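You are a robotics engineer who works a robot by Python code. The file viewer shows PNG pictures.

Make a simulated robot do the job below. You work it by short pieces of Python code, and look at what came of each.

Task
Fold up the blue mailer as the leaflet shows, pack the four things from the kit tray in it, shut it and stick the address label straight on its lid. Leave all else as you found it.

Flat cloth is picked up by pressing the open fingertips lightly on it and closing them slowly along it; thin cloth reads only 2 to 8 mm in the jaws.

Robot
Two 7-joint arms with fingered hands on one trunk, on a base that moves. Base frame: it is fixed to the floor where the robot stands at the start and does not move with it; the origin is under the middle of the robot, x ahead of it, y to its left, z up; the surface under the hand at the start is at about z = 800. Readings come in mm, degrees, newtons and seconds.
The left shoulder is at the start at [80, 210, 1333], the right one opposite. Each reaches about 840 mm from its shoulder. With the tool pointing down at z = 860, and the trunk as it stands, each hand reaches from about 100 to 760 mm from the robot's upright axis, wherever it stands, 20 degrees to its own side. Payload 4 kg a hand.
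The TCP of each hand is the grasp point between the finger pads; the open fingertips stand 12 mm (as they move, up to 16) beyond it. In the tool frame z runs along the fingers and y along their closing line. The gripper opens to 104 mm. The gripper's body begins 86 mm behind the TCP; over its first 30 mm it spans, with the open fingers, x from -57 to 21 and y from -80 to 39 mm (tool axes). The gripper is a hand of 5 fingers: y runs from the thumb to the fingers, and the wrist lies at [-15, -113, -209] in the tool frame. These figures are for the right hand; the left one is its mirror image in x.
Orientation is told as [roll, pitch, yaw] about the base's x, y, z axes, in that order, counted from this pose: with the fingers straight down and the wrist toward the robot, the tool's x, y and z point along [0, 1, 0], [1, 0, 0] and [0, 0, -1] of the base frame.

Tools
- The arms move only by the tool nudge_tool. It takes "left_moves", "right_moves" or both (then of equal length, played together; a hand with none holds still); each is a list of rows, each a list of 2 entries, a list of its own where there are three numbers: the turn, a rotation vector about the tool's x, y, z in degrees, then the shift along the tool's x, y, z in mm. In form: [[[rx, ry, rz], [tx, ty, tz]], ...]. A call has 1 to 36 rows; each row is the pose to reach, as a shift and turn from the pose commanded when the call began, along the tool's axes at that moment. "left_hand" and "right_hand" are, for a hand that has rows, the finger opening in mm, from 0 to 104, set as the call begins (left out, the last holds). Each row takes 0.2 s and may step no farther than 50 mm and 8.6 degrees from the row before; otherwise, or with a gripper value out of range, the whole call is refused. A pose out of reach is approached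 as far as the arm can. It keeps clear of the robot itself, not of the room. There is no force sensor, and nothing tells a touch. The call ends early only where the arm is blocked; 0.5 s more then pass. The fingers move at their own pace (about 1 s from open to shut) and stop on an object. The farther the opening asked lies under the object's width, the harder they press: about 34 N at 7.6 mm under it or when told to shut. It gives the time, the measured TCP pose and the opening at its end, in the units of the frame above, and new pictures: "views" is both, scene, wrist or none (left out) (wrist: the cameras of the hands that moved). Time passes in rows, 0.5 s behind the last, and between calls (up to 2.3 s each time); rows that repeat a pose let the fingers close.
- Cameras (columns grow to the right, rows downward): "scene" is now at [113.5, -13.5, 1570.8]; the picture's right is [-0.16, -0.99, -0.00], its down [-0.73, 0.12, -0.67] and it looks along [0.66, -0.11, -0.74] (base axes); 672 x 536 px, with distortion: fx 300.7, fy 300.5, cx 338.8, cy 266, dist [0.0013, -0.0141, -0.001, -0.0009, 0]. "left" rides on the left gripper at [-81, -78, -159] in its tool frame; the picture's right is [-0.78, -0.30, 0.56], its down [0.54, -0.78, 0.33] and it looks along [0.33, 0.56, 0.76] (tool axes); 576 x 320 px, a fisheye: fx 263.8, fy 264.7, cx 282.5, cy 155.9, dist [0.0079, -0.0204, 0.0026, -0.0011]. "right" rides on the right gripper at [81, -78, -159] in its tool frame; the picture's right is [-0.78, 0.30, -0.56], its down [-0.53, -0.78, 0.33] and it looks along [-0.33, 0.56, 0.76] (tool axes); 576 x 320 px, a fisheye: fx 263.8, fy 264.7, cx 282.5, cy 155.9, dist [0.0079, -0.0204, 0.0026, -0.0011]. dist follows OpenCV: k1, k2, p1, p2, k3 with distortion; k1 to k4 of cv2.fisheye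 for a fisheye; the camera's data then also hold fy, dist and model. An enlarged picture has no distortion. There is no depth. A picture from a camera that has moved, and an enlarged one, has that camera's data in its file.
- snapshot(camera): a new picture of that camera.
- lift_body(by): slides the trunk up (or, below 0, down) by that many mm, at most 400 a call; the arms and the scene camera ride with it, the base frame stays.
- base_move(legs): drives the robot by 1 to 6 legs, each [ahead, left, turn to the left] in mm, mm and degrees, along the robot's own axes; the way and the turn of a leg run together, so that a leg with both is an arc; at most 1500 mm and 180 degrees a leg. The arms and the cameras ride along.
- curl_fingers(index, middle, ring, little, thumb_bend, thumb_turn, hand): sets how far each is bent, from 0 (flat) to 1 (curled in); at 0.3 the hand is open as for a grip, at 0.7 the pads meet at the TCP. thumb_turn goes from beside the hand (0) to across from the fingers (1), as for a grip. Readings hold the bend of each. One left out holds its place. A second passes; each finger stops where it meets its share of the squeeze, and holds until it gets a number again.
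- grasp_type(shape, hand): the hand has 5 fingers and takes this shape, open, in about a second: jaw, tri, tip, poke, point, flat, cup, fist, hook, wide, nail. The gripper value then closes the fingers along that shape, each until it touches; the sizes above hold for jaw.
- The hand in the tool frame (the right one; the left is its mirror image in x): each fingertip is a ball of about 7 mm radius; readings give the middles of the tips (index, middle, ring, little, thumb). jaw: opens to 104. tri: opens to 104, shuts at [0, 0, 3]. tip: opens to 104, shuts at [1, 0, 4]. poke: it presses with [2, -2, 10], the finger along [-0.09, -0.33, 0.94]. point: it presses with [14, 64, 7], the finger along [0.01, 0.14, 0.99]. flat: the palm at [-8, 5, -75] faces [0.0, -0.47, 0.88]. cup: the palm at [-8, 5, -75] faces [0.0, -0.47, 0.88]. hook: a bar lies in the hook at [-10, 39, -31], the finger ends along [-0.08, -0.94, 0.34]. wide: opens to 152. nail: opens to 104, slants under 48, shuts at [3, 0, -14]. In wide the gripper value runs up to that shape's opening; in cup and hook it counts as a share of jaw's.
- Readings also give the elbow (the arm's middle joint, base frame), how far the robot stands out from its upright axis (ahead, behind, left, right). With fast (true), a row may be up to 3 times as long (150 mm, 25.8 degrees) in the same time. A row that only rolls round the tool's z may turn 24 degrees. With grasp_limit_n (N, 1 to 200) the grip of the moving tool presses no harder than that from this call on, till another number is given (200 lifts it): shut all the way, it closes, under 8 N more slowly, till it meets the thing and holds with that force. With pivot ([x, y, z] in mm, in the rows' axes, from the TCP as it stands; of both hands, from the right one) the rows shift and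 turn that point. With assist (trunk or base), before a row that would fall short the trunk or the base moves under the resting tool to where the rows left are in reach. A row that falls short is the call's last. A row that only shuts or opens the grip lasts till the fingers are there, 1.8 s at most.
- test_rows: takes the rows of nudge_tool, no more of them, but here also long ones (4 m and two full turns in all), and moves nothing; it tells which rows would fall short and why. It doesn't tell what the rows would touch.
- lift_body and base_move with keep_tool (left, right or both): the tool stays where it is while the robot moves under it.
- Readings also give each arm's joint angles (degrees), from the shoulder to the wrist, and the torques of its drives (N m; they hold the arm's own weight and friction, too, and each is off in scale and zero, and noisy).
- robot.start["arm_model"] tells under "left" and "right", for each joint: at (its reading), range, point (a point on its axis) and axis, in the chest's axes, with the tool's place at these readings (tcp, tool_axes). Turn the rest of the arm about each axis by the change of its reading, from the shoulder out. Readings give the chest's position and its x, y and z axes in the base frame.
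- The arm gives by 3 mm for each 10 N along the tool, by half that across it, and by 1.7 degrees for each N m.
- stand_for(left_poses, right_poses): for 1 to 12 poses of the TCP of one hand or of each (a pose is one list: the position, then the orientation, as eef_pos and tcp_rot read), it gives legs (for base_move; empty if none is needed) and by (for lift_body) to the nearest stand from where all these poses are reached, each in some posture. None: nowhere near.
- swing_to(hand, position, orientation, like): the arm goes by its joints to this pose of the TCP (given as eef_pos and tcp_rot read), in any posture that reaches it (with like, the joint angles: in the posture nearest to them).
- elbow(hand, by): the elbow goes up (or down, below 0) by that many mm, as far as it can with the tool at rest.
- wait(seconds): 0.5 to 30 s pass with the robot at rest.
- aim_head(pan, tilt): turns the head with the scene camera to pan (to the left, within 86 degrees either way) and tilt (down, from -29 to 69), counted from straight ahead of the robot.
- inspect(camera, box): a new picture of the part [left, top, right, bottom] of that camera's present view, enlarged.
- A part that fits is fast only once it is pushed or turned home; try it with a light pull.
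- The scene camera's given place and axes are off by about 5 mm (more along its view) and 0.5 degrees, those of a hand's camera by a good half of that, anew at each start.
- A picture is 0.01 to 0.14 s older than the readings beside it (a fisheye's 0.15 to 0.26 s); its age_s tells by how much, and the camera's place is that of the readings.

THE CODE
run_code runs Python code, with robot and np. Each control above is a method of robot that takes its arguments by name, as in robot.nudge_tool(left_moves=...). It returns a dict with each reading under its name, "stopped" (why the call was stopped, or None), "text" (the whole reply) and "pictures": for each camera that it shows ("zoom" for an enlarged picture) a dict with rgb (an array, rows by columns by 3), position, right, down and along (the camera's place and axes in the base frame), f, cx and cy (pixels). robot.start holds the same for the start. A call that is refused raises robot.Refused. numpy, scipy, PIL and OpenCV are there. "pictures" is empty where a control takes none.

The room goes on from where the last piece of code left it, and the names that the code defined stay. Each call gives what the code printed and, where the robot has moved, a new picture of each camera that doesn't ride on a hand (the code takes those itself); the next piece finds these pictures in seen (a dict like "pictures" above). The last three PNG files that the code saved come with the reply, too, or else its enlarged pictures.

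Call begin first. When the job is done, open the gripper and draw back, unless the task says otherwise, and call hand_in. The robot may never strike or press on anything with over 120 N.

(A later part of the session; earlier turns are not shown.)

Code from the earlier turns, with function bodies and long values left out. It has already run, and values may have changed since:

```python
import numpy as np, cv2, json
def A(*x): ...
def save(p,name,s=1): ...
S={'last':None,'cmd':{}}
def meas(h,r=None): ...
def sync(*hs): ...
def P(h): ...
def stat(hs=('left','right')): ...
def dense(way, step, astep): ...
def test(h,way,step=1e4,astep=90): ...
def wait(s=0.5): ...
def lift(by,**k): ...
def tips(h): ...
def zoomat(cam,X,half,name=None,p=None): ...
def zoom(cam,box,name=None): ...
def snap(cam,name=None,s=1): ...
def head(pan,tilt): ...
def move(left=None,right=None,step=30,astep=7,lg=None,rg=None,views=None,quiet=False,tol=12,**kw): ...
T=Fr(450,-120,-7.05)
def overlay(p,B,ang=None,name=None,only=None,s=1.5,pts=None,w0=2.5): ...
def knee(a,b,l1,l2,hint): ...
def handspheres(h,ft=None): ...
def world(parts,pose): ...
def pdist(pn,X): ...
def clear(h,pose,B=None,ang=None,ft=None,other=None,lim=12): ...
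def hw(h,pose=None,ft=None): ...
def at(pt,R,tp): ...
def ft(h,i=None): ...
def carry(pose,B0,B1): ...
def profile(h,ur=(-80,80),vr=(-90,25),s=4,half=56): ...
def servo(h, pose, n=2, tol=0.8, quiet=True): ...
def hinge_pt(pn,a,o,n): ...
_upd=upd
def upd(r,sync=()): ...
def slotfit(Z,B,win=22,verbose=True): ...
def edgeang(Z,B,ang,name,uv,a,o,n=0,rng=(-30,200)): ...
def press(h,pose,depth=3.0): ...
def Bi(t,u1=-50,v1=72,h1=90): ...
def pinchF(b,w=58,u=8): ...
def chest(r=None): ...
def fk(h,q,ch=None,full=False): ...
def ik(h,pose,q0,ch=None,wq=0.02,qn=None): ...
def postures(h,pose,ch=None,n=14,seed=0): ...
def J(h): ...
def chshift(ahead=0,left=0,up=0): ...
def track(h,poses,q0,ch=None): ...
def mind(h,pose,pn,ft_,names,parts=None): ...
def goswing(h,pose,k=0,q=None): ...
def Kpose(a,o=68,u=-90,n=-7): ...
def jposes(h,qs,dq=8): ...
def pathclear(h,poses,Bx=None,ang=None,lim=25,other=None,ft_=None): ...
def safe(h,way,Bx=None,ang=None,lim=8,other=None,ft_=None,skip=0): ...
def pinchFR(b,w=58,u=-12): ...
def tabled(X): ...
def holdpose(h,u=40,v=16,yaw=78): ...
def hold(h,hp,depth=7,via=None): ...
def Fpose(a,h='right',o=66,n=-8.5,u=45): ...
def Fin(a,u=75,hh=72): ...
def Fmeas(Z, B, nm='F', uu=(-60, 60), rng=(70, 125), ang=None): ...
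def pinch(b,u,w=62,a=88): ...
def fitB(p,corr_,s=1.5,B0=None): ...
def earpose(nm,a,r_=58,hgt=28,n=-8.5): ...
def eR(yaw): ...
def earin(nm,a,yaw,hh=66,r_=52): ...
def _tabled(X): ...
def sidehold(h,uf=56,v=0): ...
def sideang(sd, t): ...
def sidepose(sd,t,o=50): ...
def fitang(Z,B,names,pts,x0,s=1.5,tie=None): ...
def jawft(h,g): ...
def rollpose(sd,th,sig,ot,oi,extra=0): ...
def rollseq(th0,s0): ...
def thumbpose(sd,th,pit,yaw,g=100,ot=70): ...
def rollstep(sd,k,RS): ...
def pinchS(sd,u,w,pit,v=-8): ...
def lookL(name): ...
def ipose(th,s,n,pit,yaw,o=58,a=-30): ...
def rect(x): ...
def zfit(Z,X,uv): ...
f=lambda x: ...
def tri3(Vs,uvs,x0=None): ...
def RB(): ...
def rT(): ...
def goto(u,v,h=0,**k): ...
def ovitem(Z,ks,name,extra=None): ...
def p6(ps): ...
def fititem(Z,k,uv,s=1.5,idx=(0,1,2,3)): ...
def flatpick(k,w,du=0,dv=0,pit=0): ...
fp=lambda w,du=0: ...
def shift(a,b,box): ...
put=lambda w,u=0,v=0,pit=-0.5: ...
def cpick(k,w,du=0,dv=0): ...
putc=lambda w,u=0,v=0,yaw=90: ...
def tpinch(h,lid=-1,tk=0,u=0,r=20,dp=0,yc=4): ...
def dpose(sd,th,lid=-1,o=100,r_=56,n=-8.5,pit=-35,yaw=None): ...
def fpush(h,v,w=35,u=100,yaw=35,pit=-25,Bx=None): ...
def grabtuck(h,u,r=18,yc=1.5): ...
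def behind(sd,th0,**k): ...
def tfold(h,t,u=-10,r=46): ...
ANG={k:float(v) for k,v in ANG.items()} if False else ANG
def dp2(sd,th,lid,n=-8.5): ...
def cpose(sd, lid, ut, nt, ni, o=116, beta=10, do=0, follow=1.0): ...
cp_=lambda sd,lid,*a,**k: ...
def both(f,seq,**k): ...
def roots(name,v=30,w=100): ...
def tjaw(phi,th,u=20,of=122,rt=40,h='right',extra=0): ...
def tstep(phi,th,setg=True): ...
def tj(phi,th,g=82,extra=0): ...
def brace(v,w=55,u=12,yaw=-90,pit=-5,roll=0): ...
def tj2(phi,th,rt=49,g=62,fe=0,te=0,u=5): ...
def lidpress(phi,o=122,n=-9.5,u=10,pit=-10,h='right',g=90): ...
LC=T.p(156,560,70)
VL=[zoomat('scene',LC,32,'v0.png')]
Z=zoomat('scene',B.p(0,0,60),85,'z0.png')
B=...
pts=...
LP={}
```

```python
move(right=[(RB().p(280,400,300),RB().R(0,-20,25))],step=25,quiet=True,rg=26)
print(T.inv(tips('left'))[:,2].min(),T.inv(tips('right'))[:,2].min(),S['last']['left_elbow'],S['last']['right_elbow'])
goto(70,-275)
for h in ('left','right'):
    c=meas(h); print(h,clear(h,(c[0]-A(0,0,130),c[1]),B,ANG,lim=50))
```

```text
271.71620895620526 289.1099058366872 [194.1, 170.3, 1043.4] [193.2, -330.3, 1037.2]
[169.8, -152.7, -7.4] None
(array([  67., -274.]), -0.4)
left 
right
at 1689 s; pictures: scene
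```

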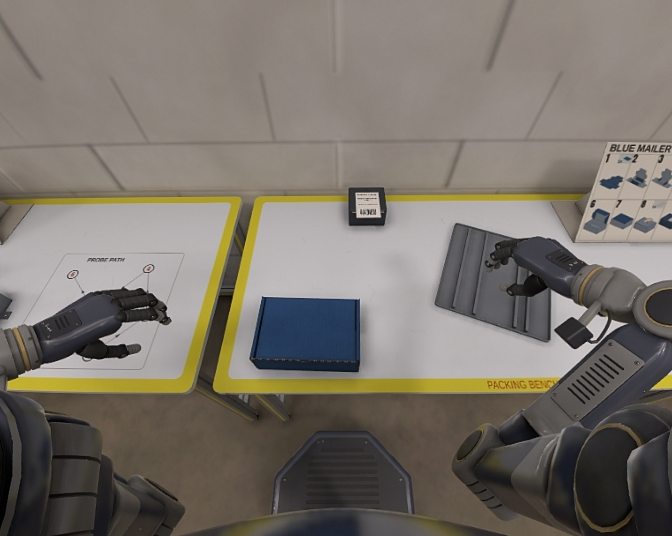

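```python
lift(-130); head(-5,42)
LF=T.sub(155.4,492,0)
GL=A(0,-0.5,3.5)
def lgrab(v=11,w=75.3,pit=-59,u=-4): return at(LF.p(u,v,w),LF.R(0,pit,0),GL)
way=[at(T.p(260,250,190),T.R(0,-30,12),GL),lgrab(-90,130,-50),lgrab(-45,82),lgrab(-25),lgrab()]
print(test('right',way+[lgrab(0,120),lgrab(-60,150)],astep=30))
d=dense({'right':way},40,8)['right']; q=J('right')
for ps in d[::2]+[d[-1]]:
    q,e=ik('right',ps,q); _,_,pts_,axs=fk('right',q,None,True)
    print(q.round().astype(int).tolist(),round(e,1),'elb',T.inv(pts_[3]).round(),'wr',T.inv(pts_[5]).round(),'ax6',(axs[5]@T.M).round(2),clear('right',ps,B,ANG,ft=jawft('right',26),lim=30))
```

```text
[169.7, -154.8, 1205.5] None
every row is in reach
right fingertips at the last pose, as now bent (base frame): [[873.0, -318.0, 968.0], [871.0, -335.0, 968.0], [866.0, -352.0, 969.0], [854.0, -366.0, 977.0], [850.0, -322.0, 933.0]]
[22, 9, 15, 125, 45, -92, -40] 0.0 elb [ 283. -171.  106.] wr [412.  -9. 325.] ax6 [ 0.8 -0.  -0.6] 
[11, 9, 7, 122, 30, -74, -26] 0.0 elb [ 281. -168.  106.] wr [349.  32. 320.] ax6 [ 0.9  0.1 -0.4] 
[1, 10, 1, 114, 14, -54, -12] 0.0 elb [ 279. -164.  107.] wr [288.  73. 291.] ax6 [ 1.   0.1 -0.2] 
[-8, 12, -1, 99, -8, -33, 8] 0.1 elb [ 272. -151.  109.] wr [228. 117. 237.] ax6 [1.  0.1 0.1] 
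[-27, 21, 13, 78, -56, -18, 50] 0.3 elb [ 234. -120.  118.] wr [167. 166. 180.] ax6 [0.6 0.  0.8] 
[-11, 27, -9, 52, -128, -24, 133] 0.2 elb [259. -77. 130.] wr [166. 206.  95.] ax6 [-0.7 -0.1  0.7] wrist/R:2 wrist/Rs:2 wrist/K:6 wrist/KR:6 wrist/Ri:9 wrist/lid:14 wrist/DR:14
[-9, 42, -16, 30, -133, -30, 147] 0.0 elb [256. -13. 168.] wr [166. 262.  88.] ax6 [-0.8 -0.1  0.6] wrist/R:29
[-9, 42, -16, 30, -133, -30, 147] 0.0 elb [256. -13. 168.] wr [166. 262.  88.] ax6 [-0.8 -0.1  0.6] wrist/R:29
at 1692 s; pictures: scene
```

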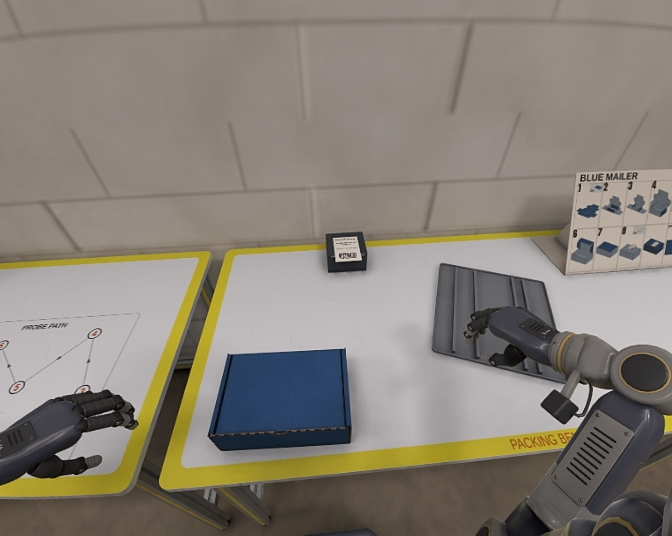

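```python
c=meas('left'); print([clear('left',(c[0]+T.d(du,0,0),c[1]),B,ANG,lim=40) for du in (0,60,130)])
move(left=[(c[0]+T.d(-20,30,45),c[1])],step=20,quiet=True)
goto(190,-262); head(3,42)
def lgrab(v=11,w=75.3,pit=-58,u=-4,yaw=15,back=0): return at(LF.p(u,v,w)-back*T.d(-np.sin(np.radians(yaw)),np.cos(np.radians(yaw)),0),LF.R(0,pit,yaw),GL)
way=[at(T.p(330,270,190),T.R(0,-35,20),GL),lgrab(w=120,pit=-50,back=85),lgrab(w=80,back=50),lgrab(back=30),lgrab()]
print(test('right',way+[lgrab(w=120,back=10),lgrab(w=150,back=60)],astep=30))
d=dense({'right':way},30,6)['right']; q=J('right')
for ps in d[::2]+[d[-1]]:
    q,e=ik('right',ps,q); _,_,pts_,axs=fk('right',q,None,True)
    print(q.round().astype(int).tolist(),round(e,1),'elb',T.inv(pts_[3]).round(),'wr',T.inv(pts_[5]).round(),'ax6',(axs[5]@T.M).round(2),clear('right',ps,B,ANG,ft=jawft('right',26),lim=35))
Z=zoomat('scene',LC,45); overlay(Z,B,ANG,'z1.png',only=['x'],pts=np.array(list(LP.values())))
```

```text
['', '', '']
[165.2, -284.3, -7.4] None
(array([ 198., -262.]), -0.4)
every row is in reach
right fingertips at the last pose, as now bent (base frame): [[882.0, -333.0, 967.0], [884.0, -350.0, 967.0], [884.0, -367.0, 969.0], [876.0, -383.0, 978.0], [860.0, -342.0, 933.0]]
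[23, 8, 16, 124, 49, -95, -42] 0.0 elb [ 411. -159.  106.] wr [550.  -4. 323.] ax6 [ 0.8 -0.  -0.6] 
[16, 7, 11, 124, 42, -82, -36] 0.0 elb [ 406. -169.  105.] wr [506.  21. 316.] ax6 [ 0.8  0.1 -0.5] 
[9, 7, 5, 122, 35, -69, -29] 0.0 elb [ 407. -168.  105.] wr [462.  47. 308.] ax6 [ 0.9  0.1 -0.5] 
[2, 9, 0, 117, 25, -58, -21] 0.0 elb [ 407. -156.  106.] wr [417.  74. 299.] ax6 [ 0.9  0.2 -0.3] 
[-3, 10, -3, 108, 18, -44, -16] 0.0 elb [ 405. -149.  107.] wr [376. 103. 268.] ax6 [ 0.9  0.2 -0.3] 
[-9, 14, -5, 97, 8, -32, -7] 0.0 elb [ 399. -132.  110.] wr [334. 133. 236.] ax6 [ 0.9  0.3 -0.1] 
[-17, 19, -1, 84, -6, -20, 6] 0.0 elb [ 383. -108.  116.] wr [292. 165. 203.] ax6 [0.9 0.3 0.1] 
[-33, 27, 16, 68, -28, -8, 21] 0.1 elb [337. -87. 129.] wr [249. 197. 170.] ax6 [0.9 0.3 0.3] 
[-41, 37, 43, 45, -38, 20, 12] 0.1 elb [287. -65. 157.] wr [241. 227.  97.] ax6 [0.9 0.2 0.2] cam/R:27 cam/K:31 cam/KR:31 cam/Rs:32 cam/Ri:34 cam/lid:34
[-30, 50, 45, 20, -39, 29, 2] 0.1 elb [284.   0. 202.] wr [228. 275.  92.] ax6 [1.  0.3 0. ] 
[-30, 50, 45, 20, -39, 30, 2] 0.0 elb [284.   1. 202.] wr [228. 275.  92.] ax6 [1.  0.3 0. ]
at 1696 s; pictures: scene, z1.png
```

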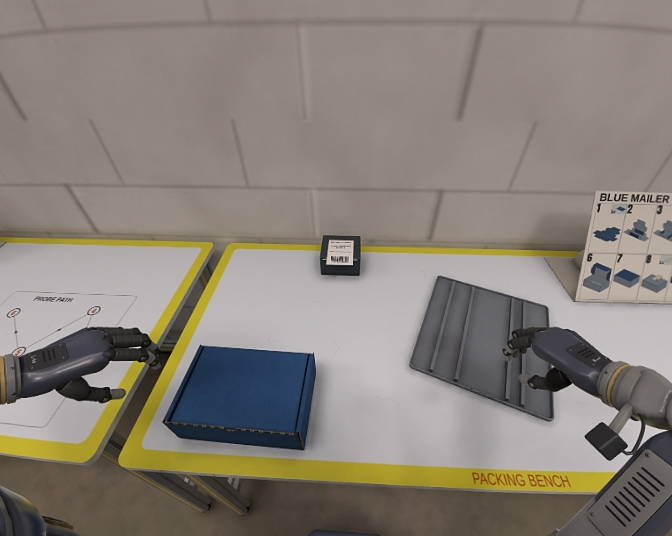

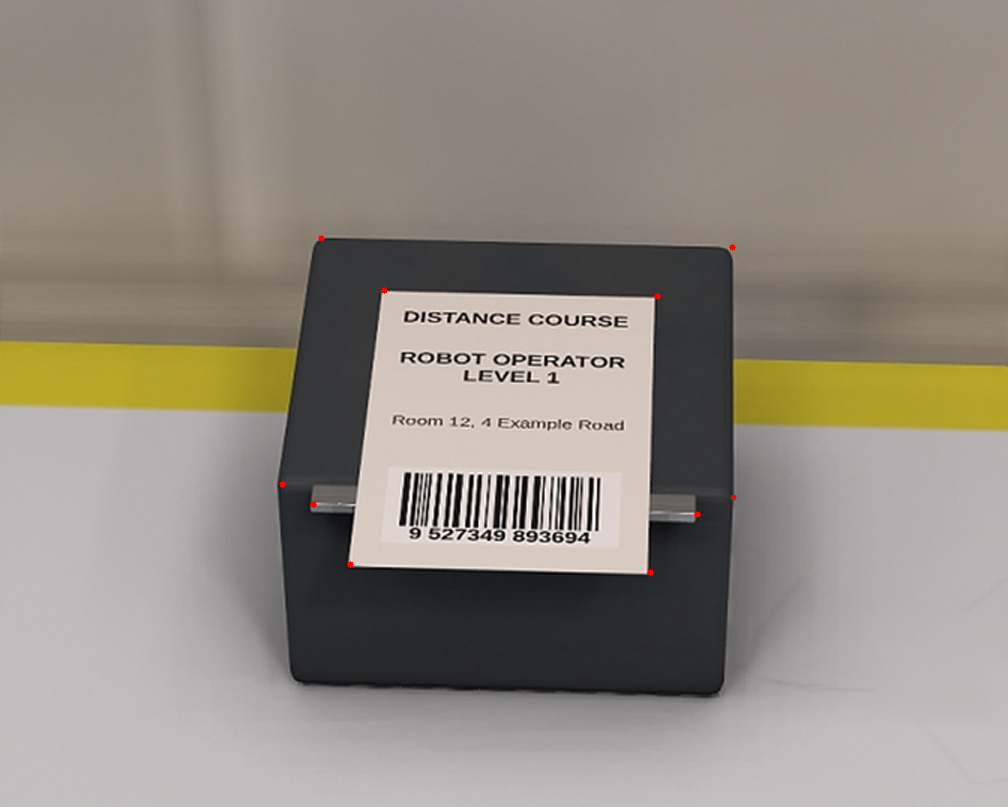

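```python
safe('right',way[:3],B,ANG,lim=15,other=hw('left'))
move(right=way[:2],step=22,astep=4,quiet=True,rg=28); stat()
move(right=way[2:3],step=10,astep=3,quiet=True); servo('right',way[2]); stat()
print(LF.inv(tips('right')))
a=snap('right'); overlay(a,B,ANG,'r.png',only=['x'],pts=np.array([LP[k] for k in ('FL','FR','BR','BL')]))
Z=zoomat('scene',LF.p(20,-80,75),90,'z1.png')
```

```text
left pos [ 541.9   16.5 1000.4] rpy [  1.3 -21.4 -52.6] err [ 1.4  2.5 -1.2] 0.1 grip 51.2 J [94, 29, -37, 112, 89, -110, -52] elb [268, 50, 934]
right pos [ 845.9 -342.9  927.3] rpy [ -0.3 -50.1   8.2] err [1.8 1.2 4.7] 0.2 grip 27.4 J [-33, 27, 16, 69, -29, -8, 21] elb [325, -446, 929]
t 1700.7 stopped None
left pos [ 541.8   16.4 1000.5] rpy [  1.3 -21.4 -52.6] err [ 1.3  2.4 -1.1] 0.1 grip 51.2 J [94, 29, -37, 112, 89, -110, -52] elb [266, 51, 937]
right pos [ 877.  -337.9  882.3] rpy [  0.1 -58.2   7.4] err [0. 0. 0.] 0.0 grip 27.4 J [-41, 36, 42, 46, -34, 20, 10] elb [348, -398, 954]
t 1704.3 stopped None
[[ -1.1 -29.   98.1]
 [ 16.  -24.5  98.2]
 [ 32.3 -22.6 100. ]
 [ 49.5 -29.4 108.7]
 [ 11.2 -49.8  62.3]]
at 1704 s; pictures: scene, r.png, z1.png
```

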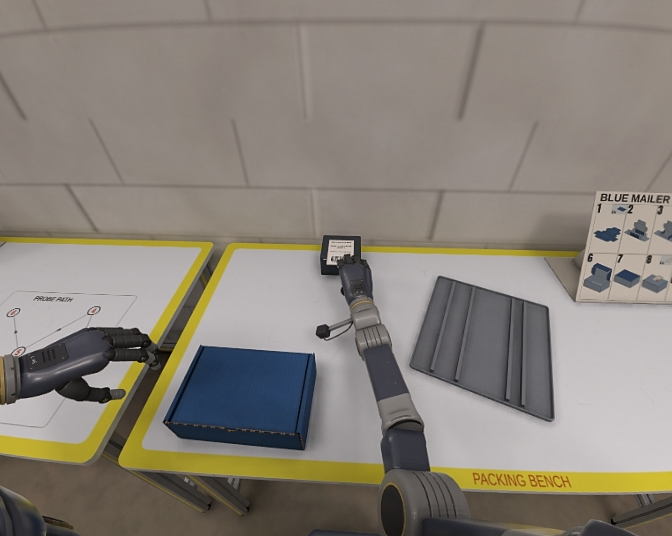

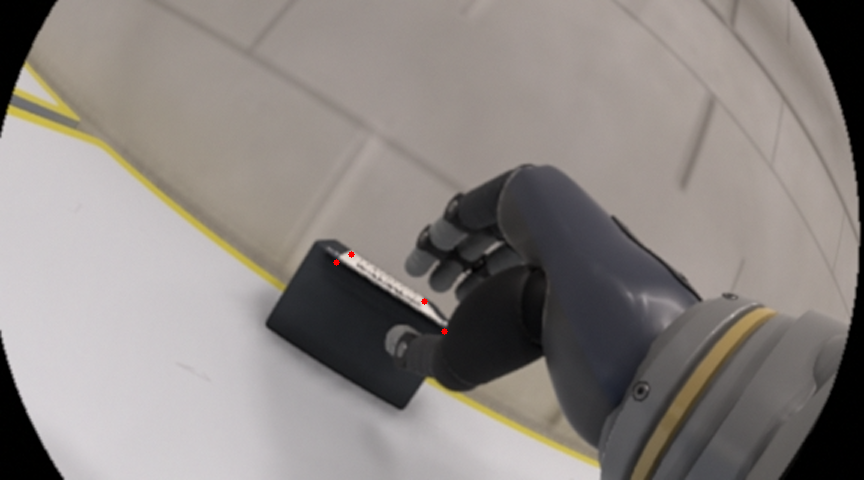

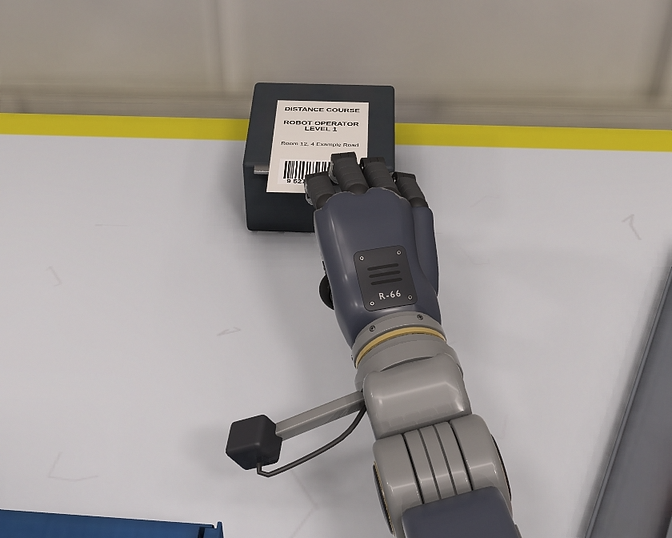

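```python
e1=lgrab(back=28,pit=-63.5); e=lgrab(v=11.5,pit=-63.5)
print(clear('right',e,B,ANG,lim=30),test('right',[e1,e],astep=30)[:80])
move(right=[e1],step=6,astep=2,quiet=True); servo('right',e1); stat(); print(LF.inv(tips('right')))
move(right=[e],step=4,quiet=True); servo('right',e,n=1); stat(); print(LF.inv(tips('right')))
a=zoom('right',[170,100,350,280]); save(a,'r.png')
Z=zoomat('scene',LF.p(0,20,75),45,'z1.png')
```

```text
wrist/table:21 every row is in reach
right fingertips at the last pose, as now bent (base frame
left pos [ 541.9   16.2 1000.5] rpy [  1.3 -21.4 -52.6] err [ 1.4  2.2 -1.1] 0.1 grip 51.2 J [94, 29, -37, 112, 89, -110, -52] elb [266, 51, 937]
right pos [ 900.2 -336.2  877.3] rpy [  0.  -63.5   8.1] err [0. 0. 0.] 0.0 grip 27.4 J [-34, 42, 43, 29, -34, 34, 4] elb [383, -405, 976]
t 1706.6 stopped None
[[ -5.4  -7.7  94.4]
 [ 11.7  -3.1  94.5]
 [ 28.   -1.2  96.1]
 [ 45.5  -8.5 103.7]
 [  6.3 -25.1  56.6]]
left pos [ 541.9   16.2 1000.5] rpy [  1.3 -21.4 -52.6] err [ 1.4  2.2 -1.1] 0.1 grip 51.2 J [94, 29, -37, 112, 89, -110, -52] elb [266, 51, 937]
right pos [ 927.2 -332.9  877.6] rpy [ -0.1 -63.5   8.1] err [0. 0. 0.] 0.0 grip 27.4 J [-26, 51, 43, 12, -35, 40, -2] elb [426, -415, 1008]
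t 1709.3 stopped None
[[-12.   18.7  94.7]
 [  5.1  23.3  94.8]
 [ 21.4  25.2  96.4]
 [ 38.9  17.9 104.1]
 [ -0.3   1.3  56.9]]
at 1709 s; pictures: scene, r.png, z1.png
```

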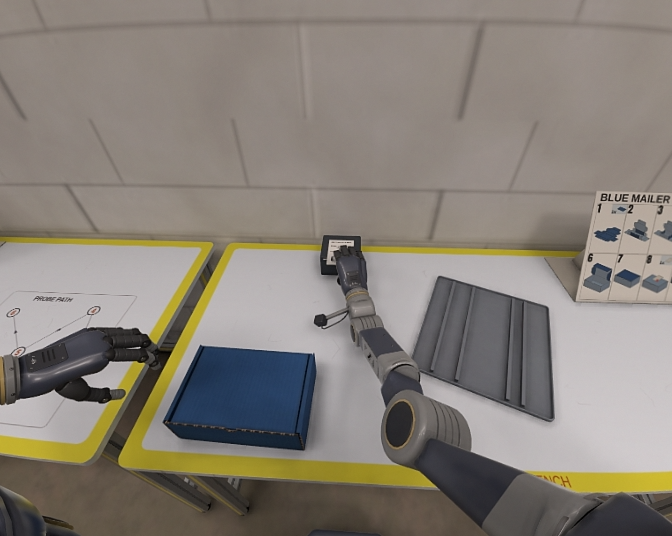

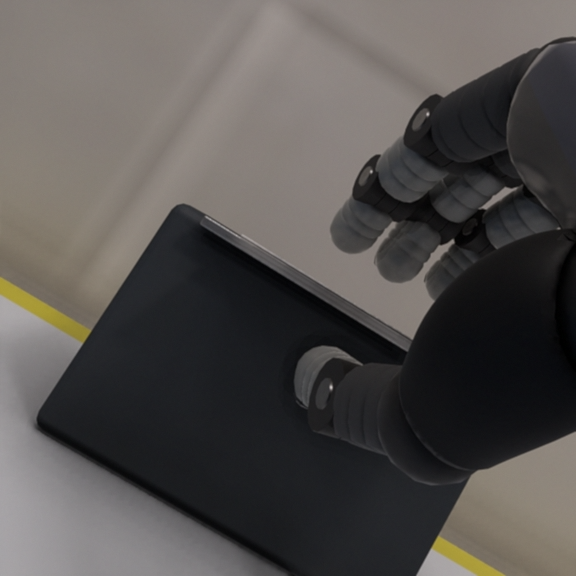

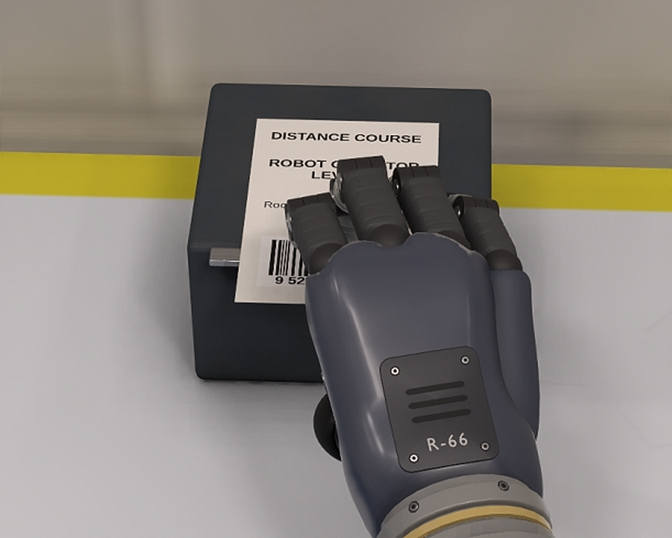

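```python
stat()
print(LP, GL)
```

```text
left pos [ 541.9   16.2 1000.5] rpy [  1.3 -21.4 -52.6] err [ 1.4  2.2 -1.1] 0.1 grip 51.2 J [94, 29, -37, 112, 89, -110, -52] elb [266, 51, 937]
right pos [ 927.2 -332.9  877.6] rpy [ -0.1 -63.5   8.1] err [0. 0. 0.] 0.0 grip 27.4 J [-26, 51, 43, 12, -35, 40, -2] elb [426, -415, 1008]
t 1709.3 stopped None
{'FL': array([ 923.6, -296.8,  875.2]), 'FR': array([ 914.7, -372.7,  875. ]), 'BR': array([1028. , -386.4,  875.9]), 'BL': array([1036.9, -310.7,  875.9]), 'barL': array([ 949.4, -288.2,  873.8]), 'barR': array([ 938.3, -387.6,  873. ]), 'dL': array([ 959.9, -280.2,  872.3]), 'dR': array([ 944.2, -397.7,  873.3]), 'dBL': array([1065.2, -293.9,  874. ]), 'dBR': array([1051. , -410.4,  874.4])} [ 0.  -0.5  3.5]
at 1709 s; pictures: none, as the robot has not moved
```

```python
S=snap('scene','s.png')
Z=zoomat('scene',LF.p(0,20,75)[None],50,'z.png')
W=snap('right','w.png',s=2)
print(np.round([LF.inv(x) for x in tips('right')],1))
```

```text
Traceback (most recent call last):
  File "code232", line 4, in <module>
    print(np.round([LF.inv(x) for x in tips('right')],1))
                                       ~~~~^^^^^^^^^
KeyError: 'last'
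at 1709 s; pictures: s.png, z.png, w.png
```

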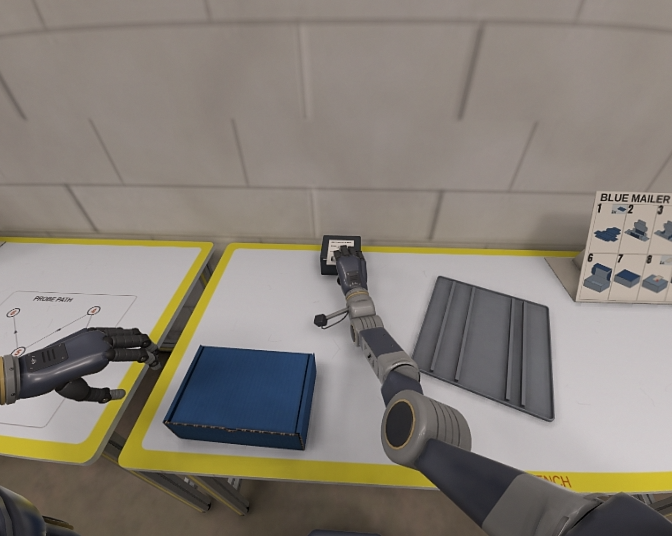

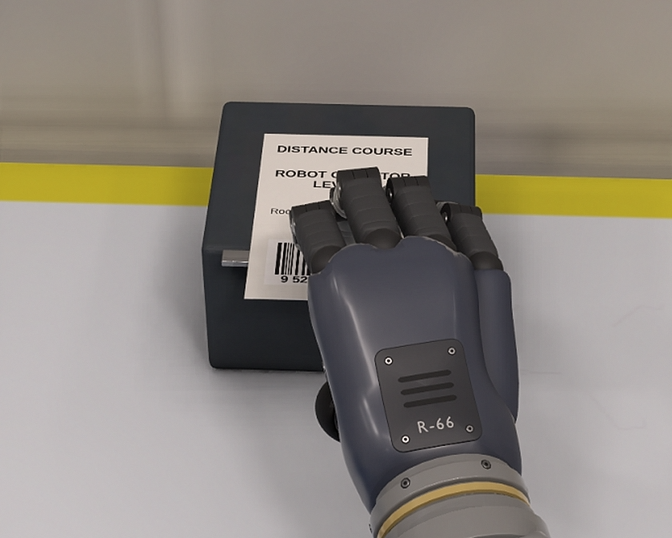

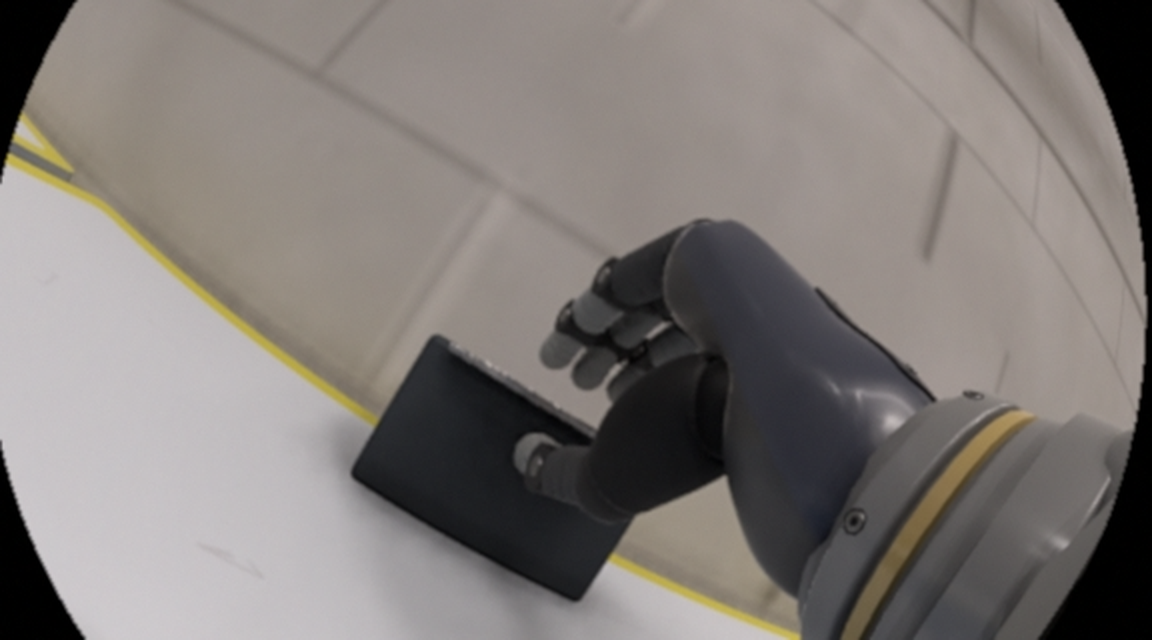

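```python
import types,dis
G=globals()
def allnames(c):
    n=set(c.co_names); k=[x for x in c.co_consts if isinstance(x,str)]
    for x in c.co_consts:
        if isinstance(x,types.CodeType):
            a,b=allnames(x); n|=a; k+=b
    return n,k
for k,f in list(G.items()):
    if isinstance(f,types.FunctionType) and f.__globals__ is G:
        n,c=allnames(f.__code__)
        for nm in ('S','W','Z','G'):
            if nm in n: print(nm,'used by',k,c[:14])
```

```text
S used by meas ['last', '_eef_pos', '_tcp_rot']
S used by sync ['cmd']
S used by P ['cmd']
S used by RR ['cmd']
S used by stat ['last', 'cmd', 'pos', 'rpy', '_tcp_rot', 'err', 'grip', '_grip_width', 'J', '_joint angles', 'elb', '_elbow', 't', 'clock']
S used by dense ['cmd']
S used by torows ['cmd']
S used by move ['left', 'right', '_moves', 'left_hand', 'right_hand', 'views', 'cmd', 'text', '\n', 'NOTE:', 'stopped', 'STOPPED:', 'move fell short']
S used by swing ['like', 'cmd']
S used by tips ['last', '_fingertips']
S used by handspheres ['last', '_fingertips', 'right', 'index', 'middle', 'ring', 'little', 'thumb', 'palm', 'wrist', 'cam']
S used by ft ['last', '_fingertips']
S used by press ['press', 'z', 'over cmd', 'tips', 'last', '_joint torques']
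S used by _upd ['left_eef_pos', 'last', 'cmd']
S used by chest ['last', 'chest axes', 'chest position']
S used by J ['last', '_joint angles']
S used by RB ['last', 'robot x, y, heading']
S used by rT ['last', 'robot x, y, heading']
S used by tstep ['rg', 'last', 'right_grip_width', 'right', 'err']
at 1709 s; pictures: none, as the robot has not moved
```

```python
dis.dis(_upd); dis.dis(sync); dis.dis(wait)
```

```text
5           RESUME                   0

  6           LOAD_CONST               1 ('left_eef_pos')
              LOAD_FAST                0 (r)
              CONTAINS_OP              0
              POP_JUMP_IF_FALSE        9 (to L1)
              LOAD_FAST                0 (r)
              LOAD_GLOBAL              0 (S)
              LOAD_CONST               2 ('last')
              STORE_SUBSCR

  7   L1:     LOAD_FAST                1 (sync)
              GET_ITER
      L2:     FOR_ITER                24 (to L3)
              STORE_FAST               2 (h)
              LOAD_GLOBAL              3 (meas + NULL)
              LOAD_FAST                2 (h)
              CALL                     1
              LOAD_GLOBAL              0 (S)
              LOAD_CONST               3 ('cmd')
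              BINARY_SUBSCR
              LOAD_FAST                2 (h)
              STORE_SUBSCR
              JUMP_BACKWARD           26 (to L2)
      L3:     END_FOR
              POP_TOP

  8           LOAD_FAST                0 (r)
              RETURN_VALUE
  9           RESUME                   0

 10           LOAD_FAST                0 (hs)
              COPY                     1
              TO_BOOL
              POP_JUMP_IF_TRUE         2 (to L1)
              POP_TOP
              LOAD_CONST               1 (('left', 'right'))
      L1:     GET_ITER
      L2:     FOR_ITER                24 (to L3)
              STORE_FAST               1 (h)
              LOAD_GLOBAL              1 (meas + NULL)
              LOAD_FAST                1 (h)
              CALL                     1
              LOAD_GLOBAL              2 (S)
              LOAD_CONST               2 ('cmd')
              BINARY_SUBSCR
              LOAD_FAST                1 (h)
              STORE_SUBSCR
              JUMP_BACKWARD           26 (to L2)
      L3:     END_FOR
              POP_TOP
              RETURN_CONST             0 (None)
 74           RESUME                   0
              LOAD_GLOBAL              1 (upd + NULL)
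              LOAD_GLOBAL              2 (robot)
              LOAD_ATTR                5 (wait + NULL|self)
              LOAD_FAST                0 (s)
              LOAD_CONST               1 (('seconds',))
              CALL_KW                  1
              CALL                     1
              RETURN_VALUE
at 1709 s; pictures: none, as the robot has not moved
```

```python
SC=S
S={'last':None,'cmd':{}}
wait(0.5); sync('left','right'); stat()
print(tips('right'))
print(S['last']['text'])
```

```text
left pos [ 541.8   16.2 1000.5] rpy [  1.3 -21.4 -52.6] err [0. 0. 0.] 0.0 grip 51.2 J [94, 29, -37, 112, 89, -110, -52] elb [266, 51, 937]
right pos [ 927.1 -332.6  877.4] rpy [  0.  -63.5   8.1] err [0. 0. 0.] 0.0 grip 27.4 J [-26, 51, 43, 12, -35, 40, -2] elb [426, -415, 1008]
t 1709.8 stopped None
[[ 939.1 -324.7  894.5]
 [ 941.6 -342.2  894.6]
 [ 941.5 -358.6  896.2]
 [ 932.1 -375.1  903.8]
 [ 920.4 -334.2  856.7]]
clock: 1709.8
left_eef_pos: [541.8, 16.2, 1000.5]
left_tcp_rot: [1.3, -21.4, -52.6]
left_grip_width: 51.2
left_shape: jaw
left_bend: [0.5, 0.5, 0.5, 0.5, 0.5, 1.0]
left_fingertips: [[-6.0, 32.8, 3.9], [11.3, 32.0, 3.4], [26.9, 34.1, -0.3], [43.1, 35.4, -12.0], [0.6, -33.5, 2.5]]
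left_joint angles: [94.3, 29.4, -37.0, 111.9, 88.8, -109.8, -51.9]
left_joint torques: [-0.28, 6.86, 0.94, 2.9, 0.91, 0.66, -0.03]
left_elbow: [265.7, 50.9, 937.0]
right_eef_pos: [927.1, -332.6, 877.4]
right_tcp_rot: [0.0, -63.5, 8.1]
right_grip_width: 27.4
right_shape: jaw
right_bend: [0.59, 0.59, 0.59, 0.59, 0.59, 1.0]
right_fingertips: [[6.1, 21.1, 4.0], [-11.6, 21.2, 4.0], [-27.8, 21.5, 1.1], [-42.8, 23.2, -12.7], [-0.6, -21.6, 3.1]]
right_joint angles: [-26.5, 50.9, 42.6, 12.2, -34.7, 40.4, -2.3]
right_joint torques: [0.1, 14.6, -0.13, 4.91, 0.03, 1.32, 0.06]
right_elbow: [426.1, -414.6, 1008.1]
trunk travel left (down, up): [-580.0, 260.0]
robot x, y, heading: [165.2, -284.3, -7.4]
stands out: [789.0, 270.0, 538.0, 295.0]
chest position: [168.5, -281.2, 1204.4]
chest axes: [[0.9919, -0.1269, -0.0023], [0.1269, 0.9919, -0.0013], [0.0024, 0.001, 1.0]]
head pan, tilt: [3.0, 42.1]
at 1710 s; pictures: scene
```

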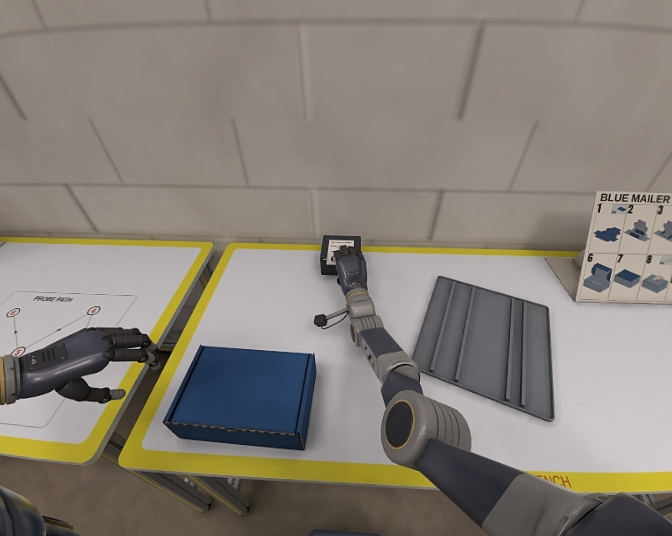

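```python
S['cmd']['right']=lgrab(v=11.5,pit=-63.5)
tgt=lgrab(v=14,pit=-63.5)
print(test('right',[tgt]))
move(right=tgt); 
print(np.round([LF.inv(x) for x in tips('right')],1))
p,R=meas('right')
print(np.round([LF.inv(p+R@x) for x in jawft('right',0)],1))
Zw=zoomat('right',LF.p(0,10,75)[None],70,'w.png')
```

```text
every row is in reach
right fingertips at the last pose, as now bent (base frame): [[941.0, -324.0, 894.0], [944.0, -341.0, 894.0], [943.0, -358.0, 896.0], [935.0, -374.0, 903.0], [922.0, -333.0, 856.0]]
right pos [ 930.1 -331.9  877.4] rpy [  0.  -63.5   8.1] err [-0.6  0.9  0.1] 0.2 grip 27.4 J [-26, 52, 43, 10, -35, 41, -3] elb [430, -416, 1009]
t 1710.4 stopped None
[[-13.3  21.4  94.5]
 [  3.8  26.1  94.6]
 [ 20.   28.   96.2]
 [ 37.6  20.7 103.8]
 [ -1.7   4.   56.7]]
[[-11.6  15.4  81.9]
 [  4.8  19.8  81.9]
 [ 21.1  21.   84.6]
 [ 38.2  15.4  91.7]
 [ -3.8   9.6  68.9]]
at 1710 s; pictures: scene, w.png
```

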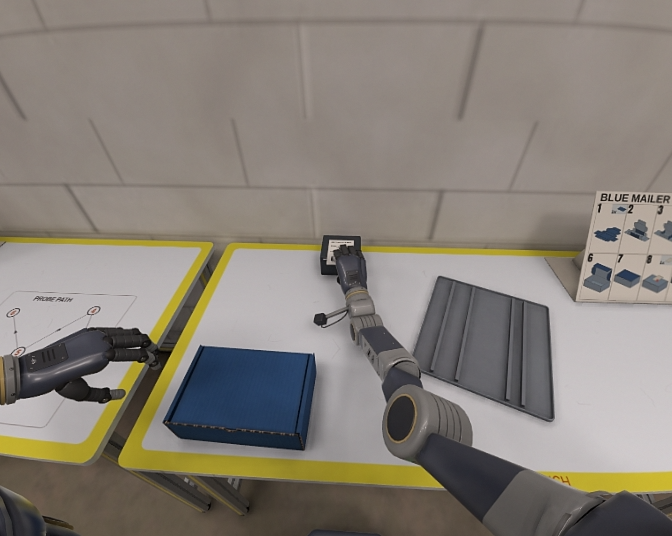

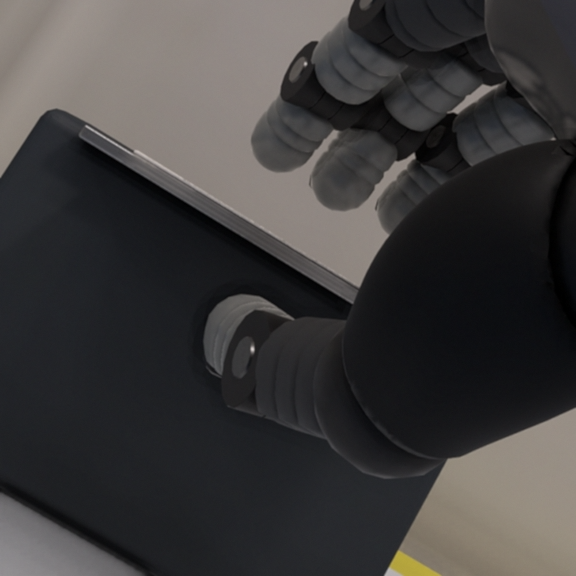

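```python
move(right=[P('right') if False else S['cmd']['right']]*1, rg=0, grasp_limit_n=10)
wait(1.0); stat()
print(np.round([LF.inv(x) for x in tips('right')],1))
Zw=zoomat('right',LF.p(0,10,75)[None],70,'w.png')
Z=zoomat('scene',LF.p(0,30,75)[None],45,'z.png')
```

```text
right pos [ 930.  -331.7  878.4] rpy [ -0.4 -63.6   8.4] err [-0.7  1.1  1.1] 0.2 grip 0.0 J [-26, 52, 43, 10, -35, 41, -3] elb [430, -416, 1009]
t 1711.9 stopped None
left pos [ 541.8   16.3 1000.5] rpy [  1.3 -21.4 -52.6] err [0.  0.1 0. ] 0.0 grip 51.2 J [94, 29, -37, 112, 89, -110, -52] elb [266, 51, 937]
right pos [ 930.1 -331.8  878.6] rpy [ -0.4 -64.1   8.6] err [-0.6  1.   1.3] 0.7 grip 0.0 J [-25, 52, 42, 10, -35, 42, -3] elb [428, -418, 1007]
t 1712.9 stopped None
[[-11.3  14.1  79.9]
 [  4.8  20.1  80.7]
 [ 21.8  19.1  81.1]
 [ 40.2  12.4  85.1]
 [ -3.4   9.5  68.9]]
at 1713 s; pictures: scene, w.png, z.png
```

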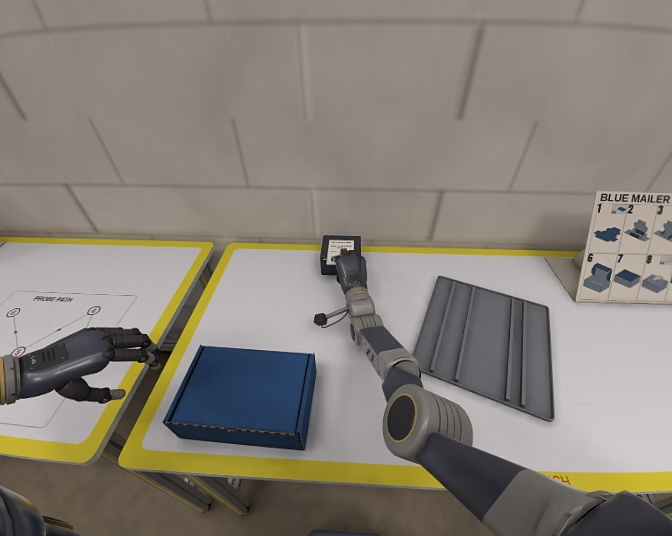

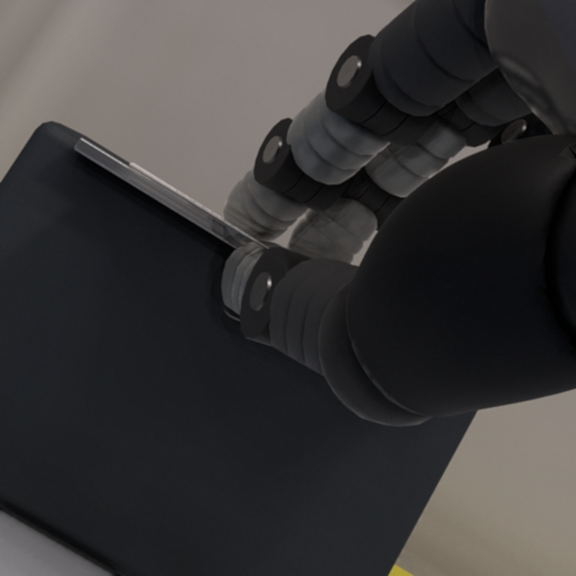

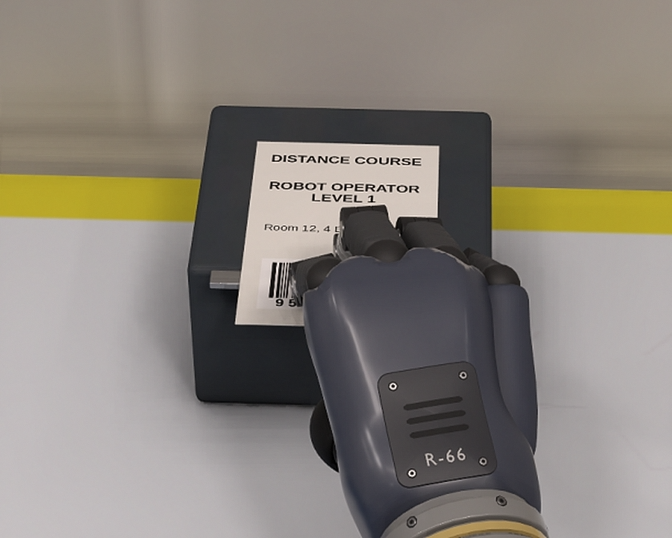

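```python
move(right=[lgrab(v=14,w=80,pit=-63.5,back=3),lgrab(v=14,w=85,pit=-63.5,back=6),lgrab(v=14,w=90,pit=-63.5,back=10)],step=4)
print(np.round([LF.inv(x) for x in tips('right')],1))
Zw=zoomat('right',LF.p(0,30,80)[None],80,'w.png')
Z=zoomat('scene',LF.p(0,30,75)[None],45,'z.png')
```

```text
right pos [ 919.7 -333.4  892. ] rpy [ -0.2 -63.5   8.4] err [-1.1  0.7 -0. ] 0.3 grip 0.0 J [-31, 47, 42, 25, -34, 34, 2] elb [404, -404, 989]
t 1714.3 stopped None
[[-8.8  3.7 93.2]
 [ 8.8  8.4 92.7]
 [24.5  8.1 93.9]
 [43.1  2.3 98.5]
 [-0.5 -0.7 82.3]]
at 1714 s; pictures: scene, w.png, z.png
```

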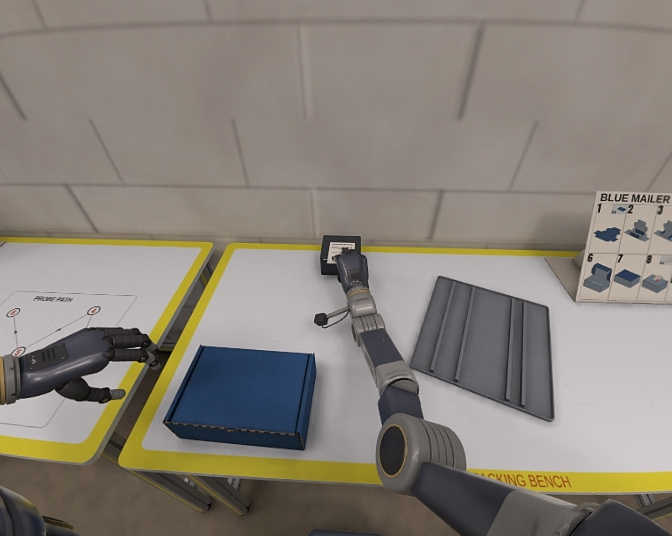

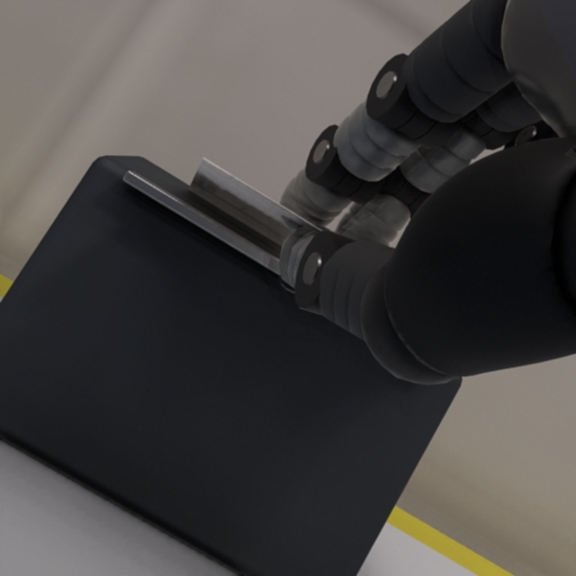

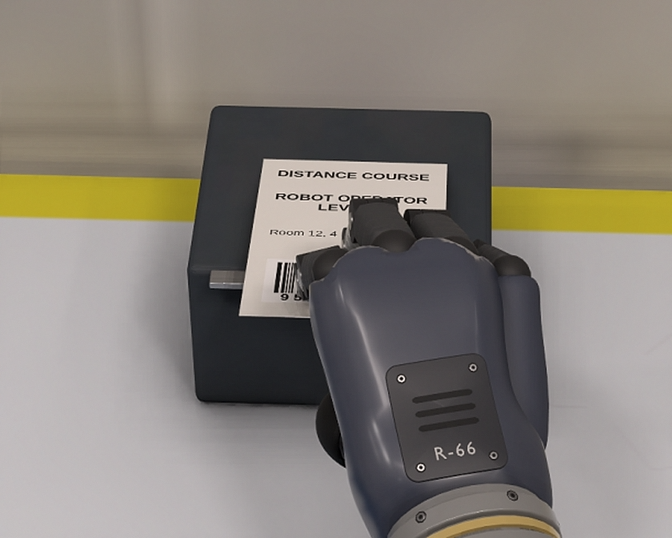

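```python
move(right=[lgrab(v=14,w=110,pit=-63.5,back=15),lgrab(v=14,w=135,pit=-63.5,back=25)],step=6)
print(np.round([LF.inv(x) for x in tips('right')],1))
Zw=zoomat('right',LF.p(0,30,115)[None],100,'w.png')
Z=zoomat('scene',LF.p(0,30,105)[None],45,'z.png')
```

```text
right pos [ 904.8 -334.2  938.1] rpy [ -0.1 -63.5   8.1] err [-1.2  2.   1.1] 0.1 grip 0.0 J [-39, 41, 41, 44, -39, 22, 12] elb [371, -395, 966]
t 1716.4 stopped None
[[ -4.7 -10.4 139.8]
 [ 11.   -6.9 138.9]
 [ 27.7  -6.5 139.6]
 [ 45.7 -12.5 144.6]
 [  0.5 -16.3 131.3]]
at 1716 s; pictures: scene, w.png, z.png
```

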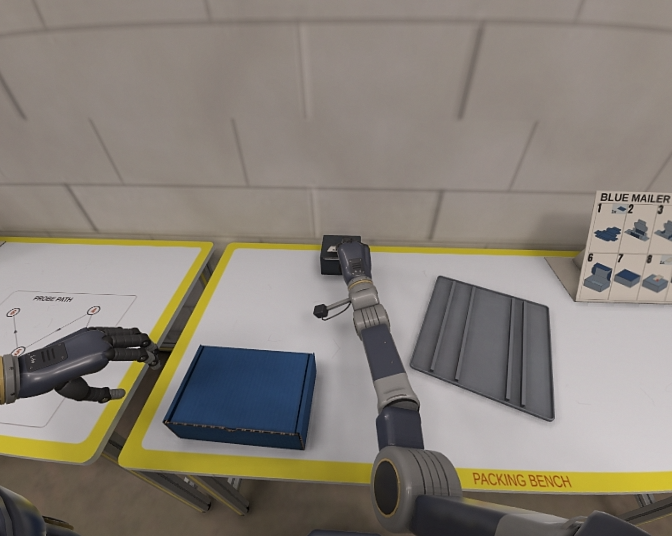

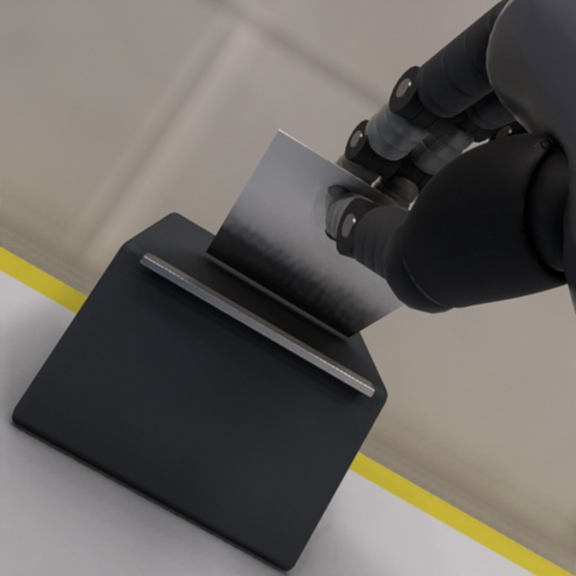

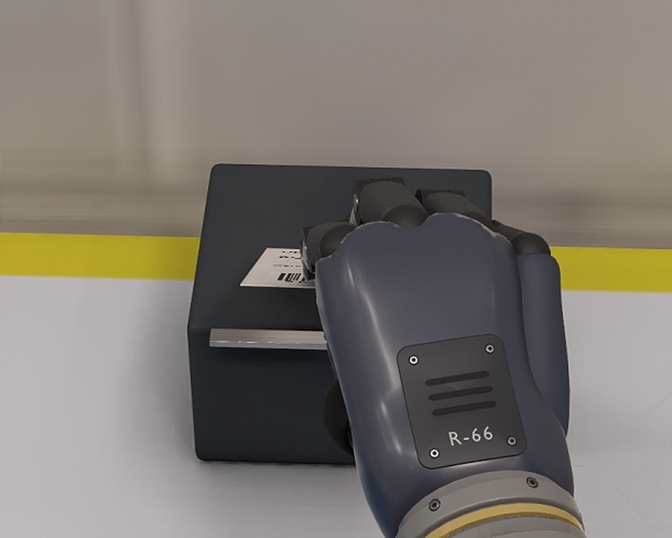

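```python
move(right=[lgrab(v=14,w=160,pit=-66,back=30),lgrab(v=14,w=190,pit=-70,back=40)],step=6,astep=2)
print(np.round([LF.inv(x) for x in tips('right')],1))
print(S['last']['right_fingertips'],S['last']['right_bend'])
Zw=zoomat('right',meas('right')[0][None]+T.d(0,40,-20),100,'w.png')
Z=zoomat('scene',LF.p(0,20,155)[None],45,'z.png')
```

```text
right pos [ 890.6 -338.4  991. ] rpy [  0.  -69.6   7.9] err [-0.3 -0.1 -0.7] 0.4 grip 0.0 J [-41, 39, 39, 54, -37, 21, 14] elb [357, -390, 960]
t 1719.1 stopped None
[[  1.3 -24.1 193.2]
 [ 16.9 -20.7 192.3]
 [ 33.7 -20.3 192.6]
 [ 51.8 -26.8 196.4]
 [  6.2 -29.2 184.1]]
[[4.8, 3.9, 4.1], [-11.2, 2.8, 3.8], [-27.5, 1.7, 0.0], [-43.3, 1.4, -11.6], [1.4, -6.8, 1.5]] [0.7, 0.71, 0.72, 0.72, 0.69, 1.0]
at 1719 s; pictures: scene, w.png, z.png
```

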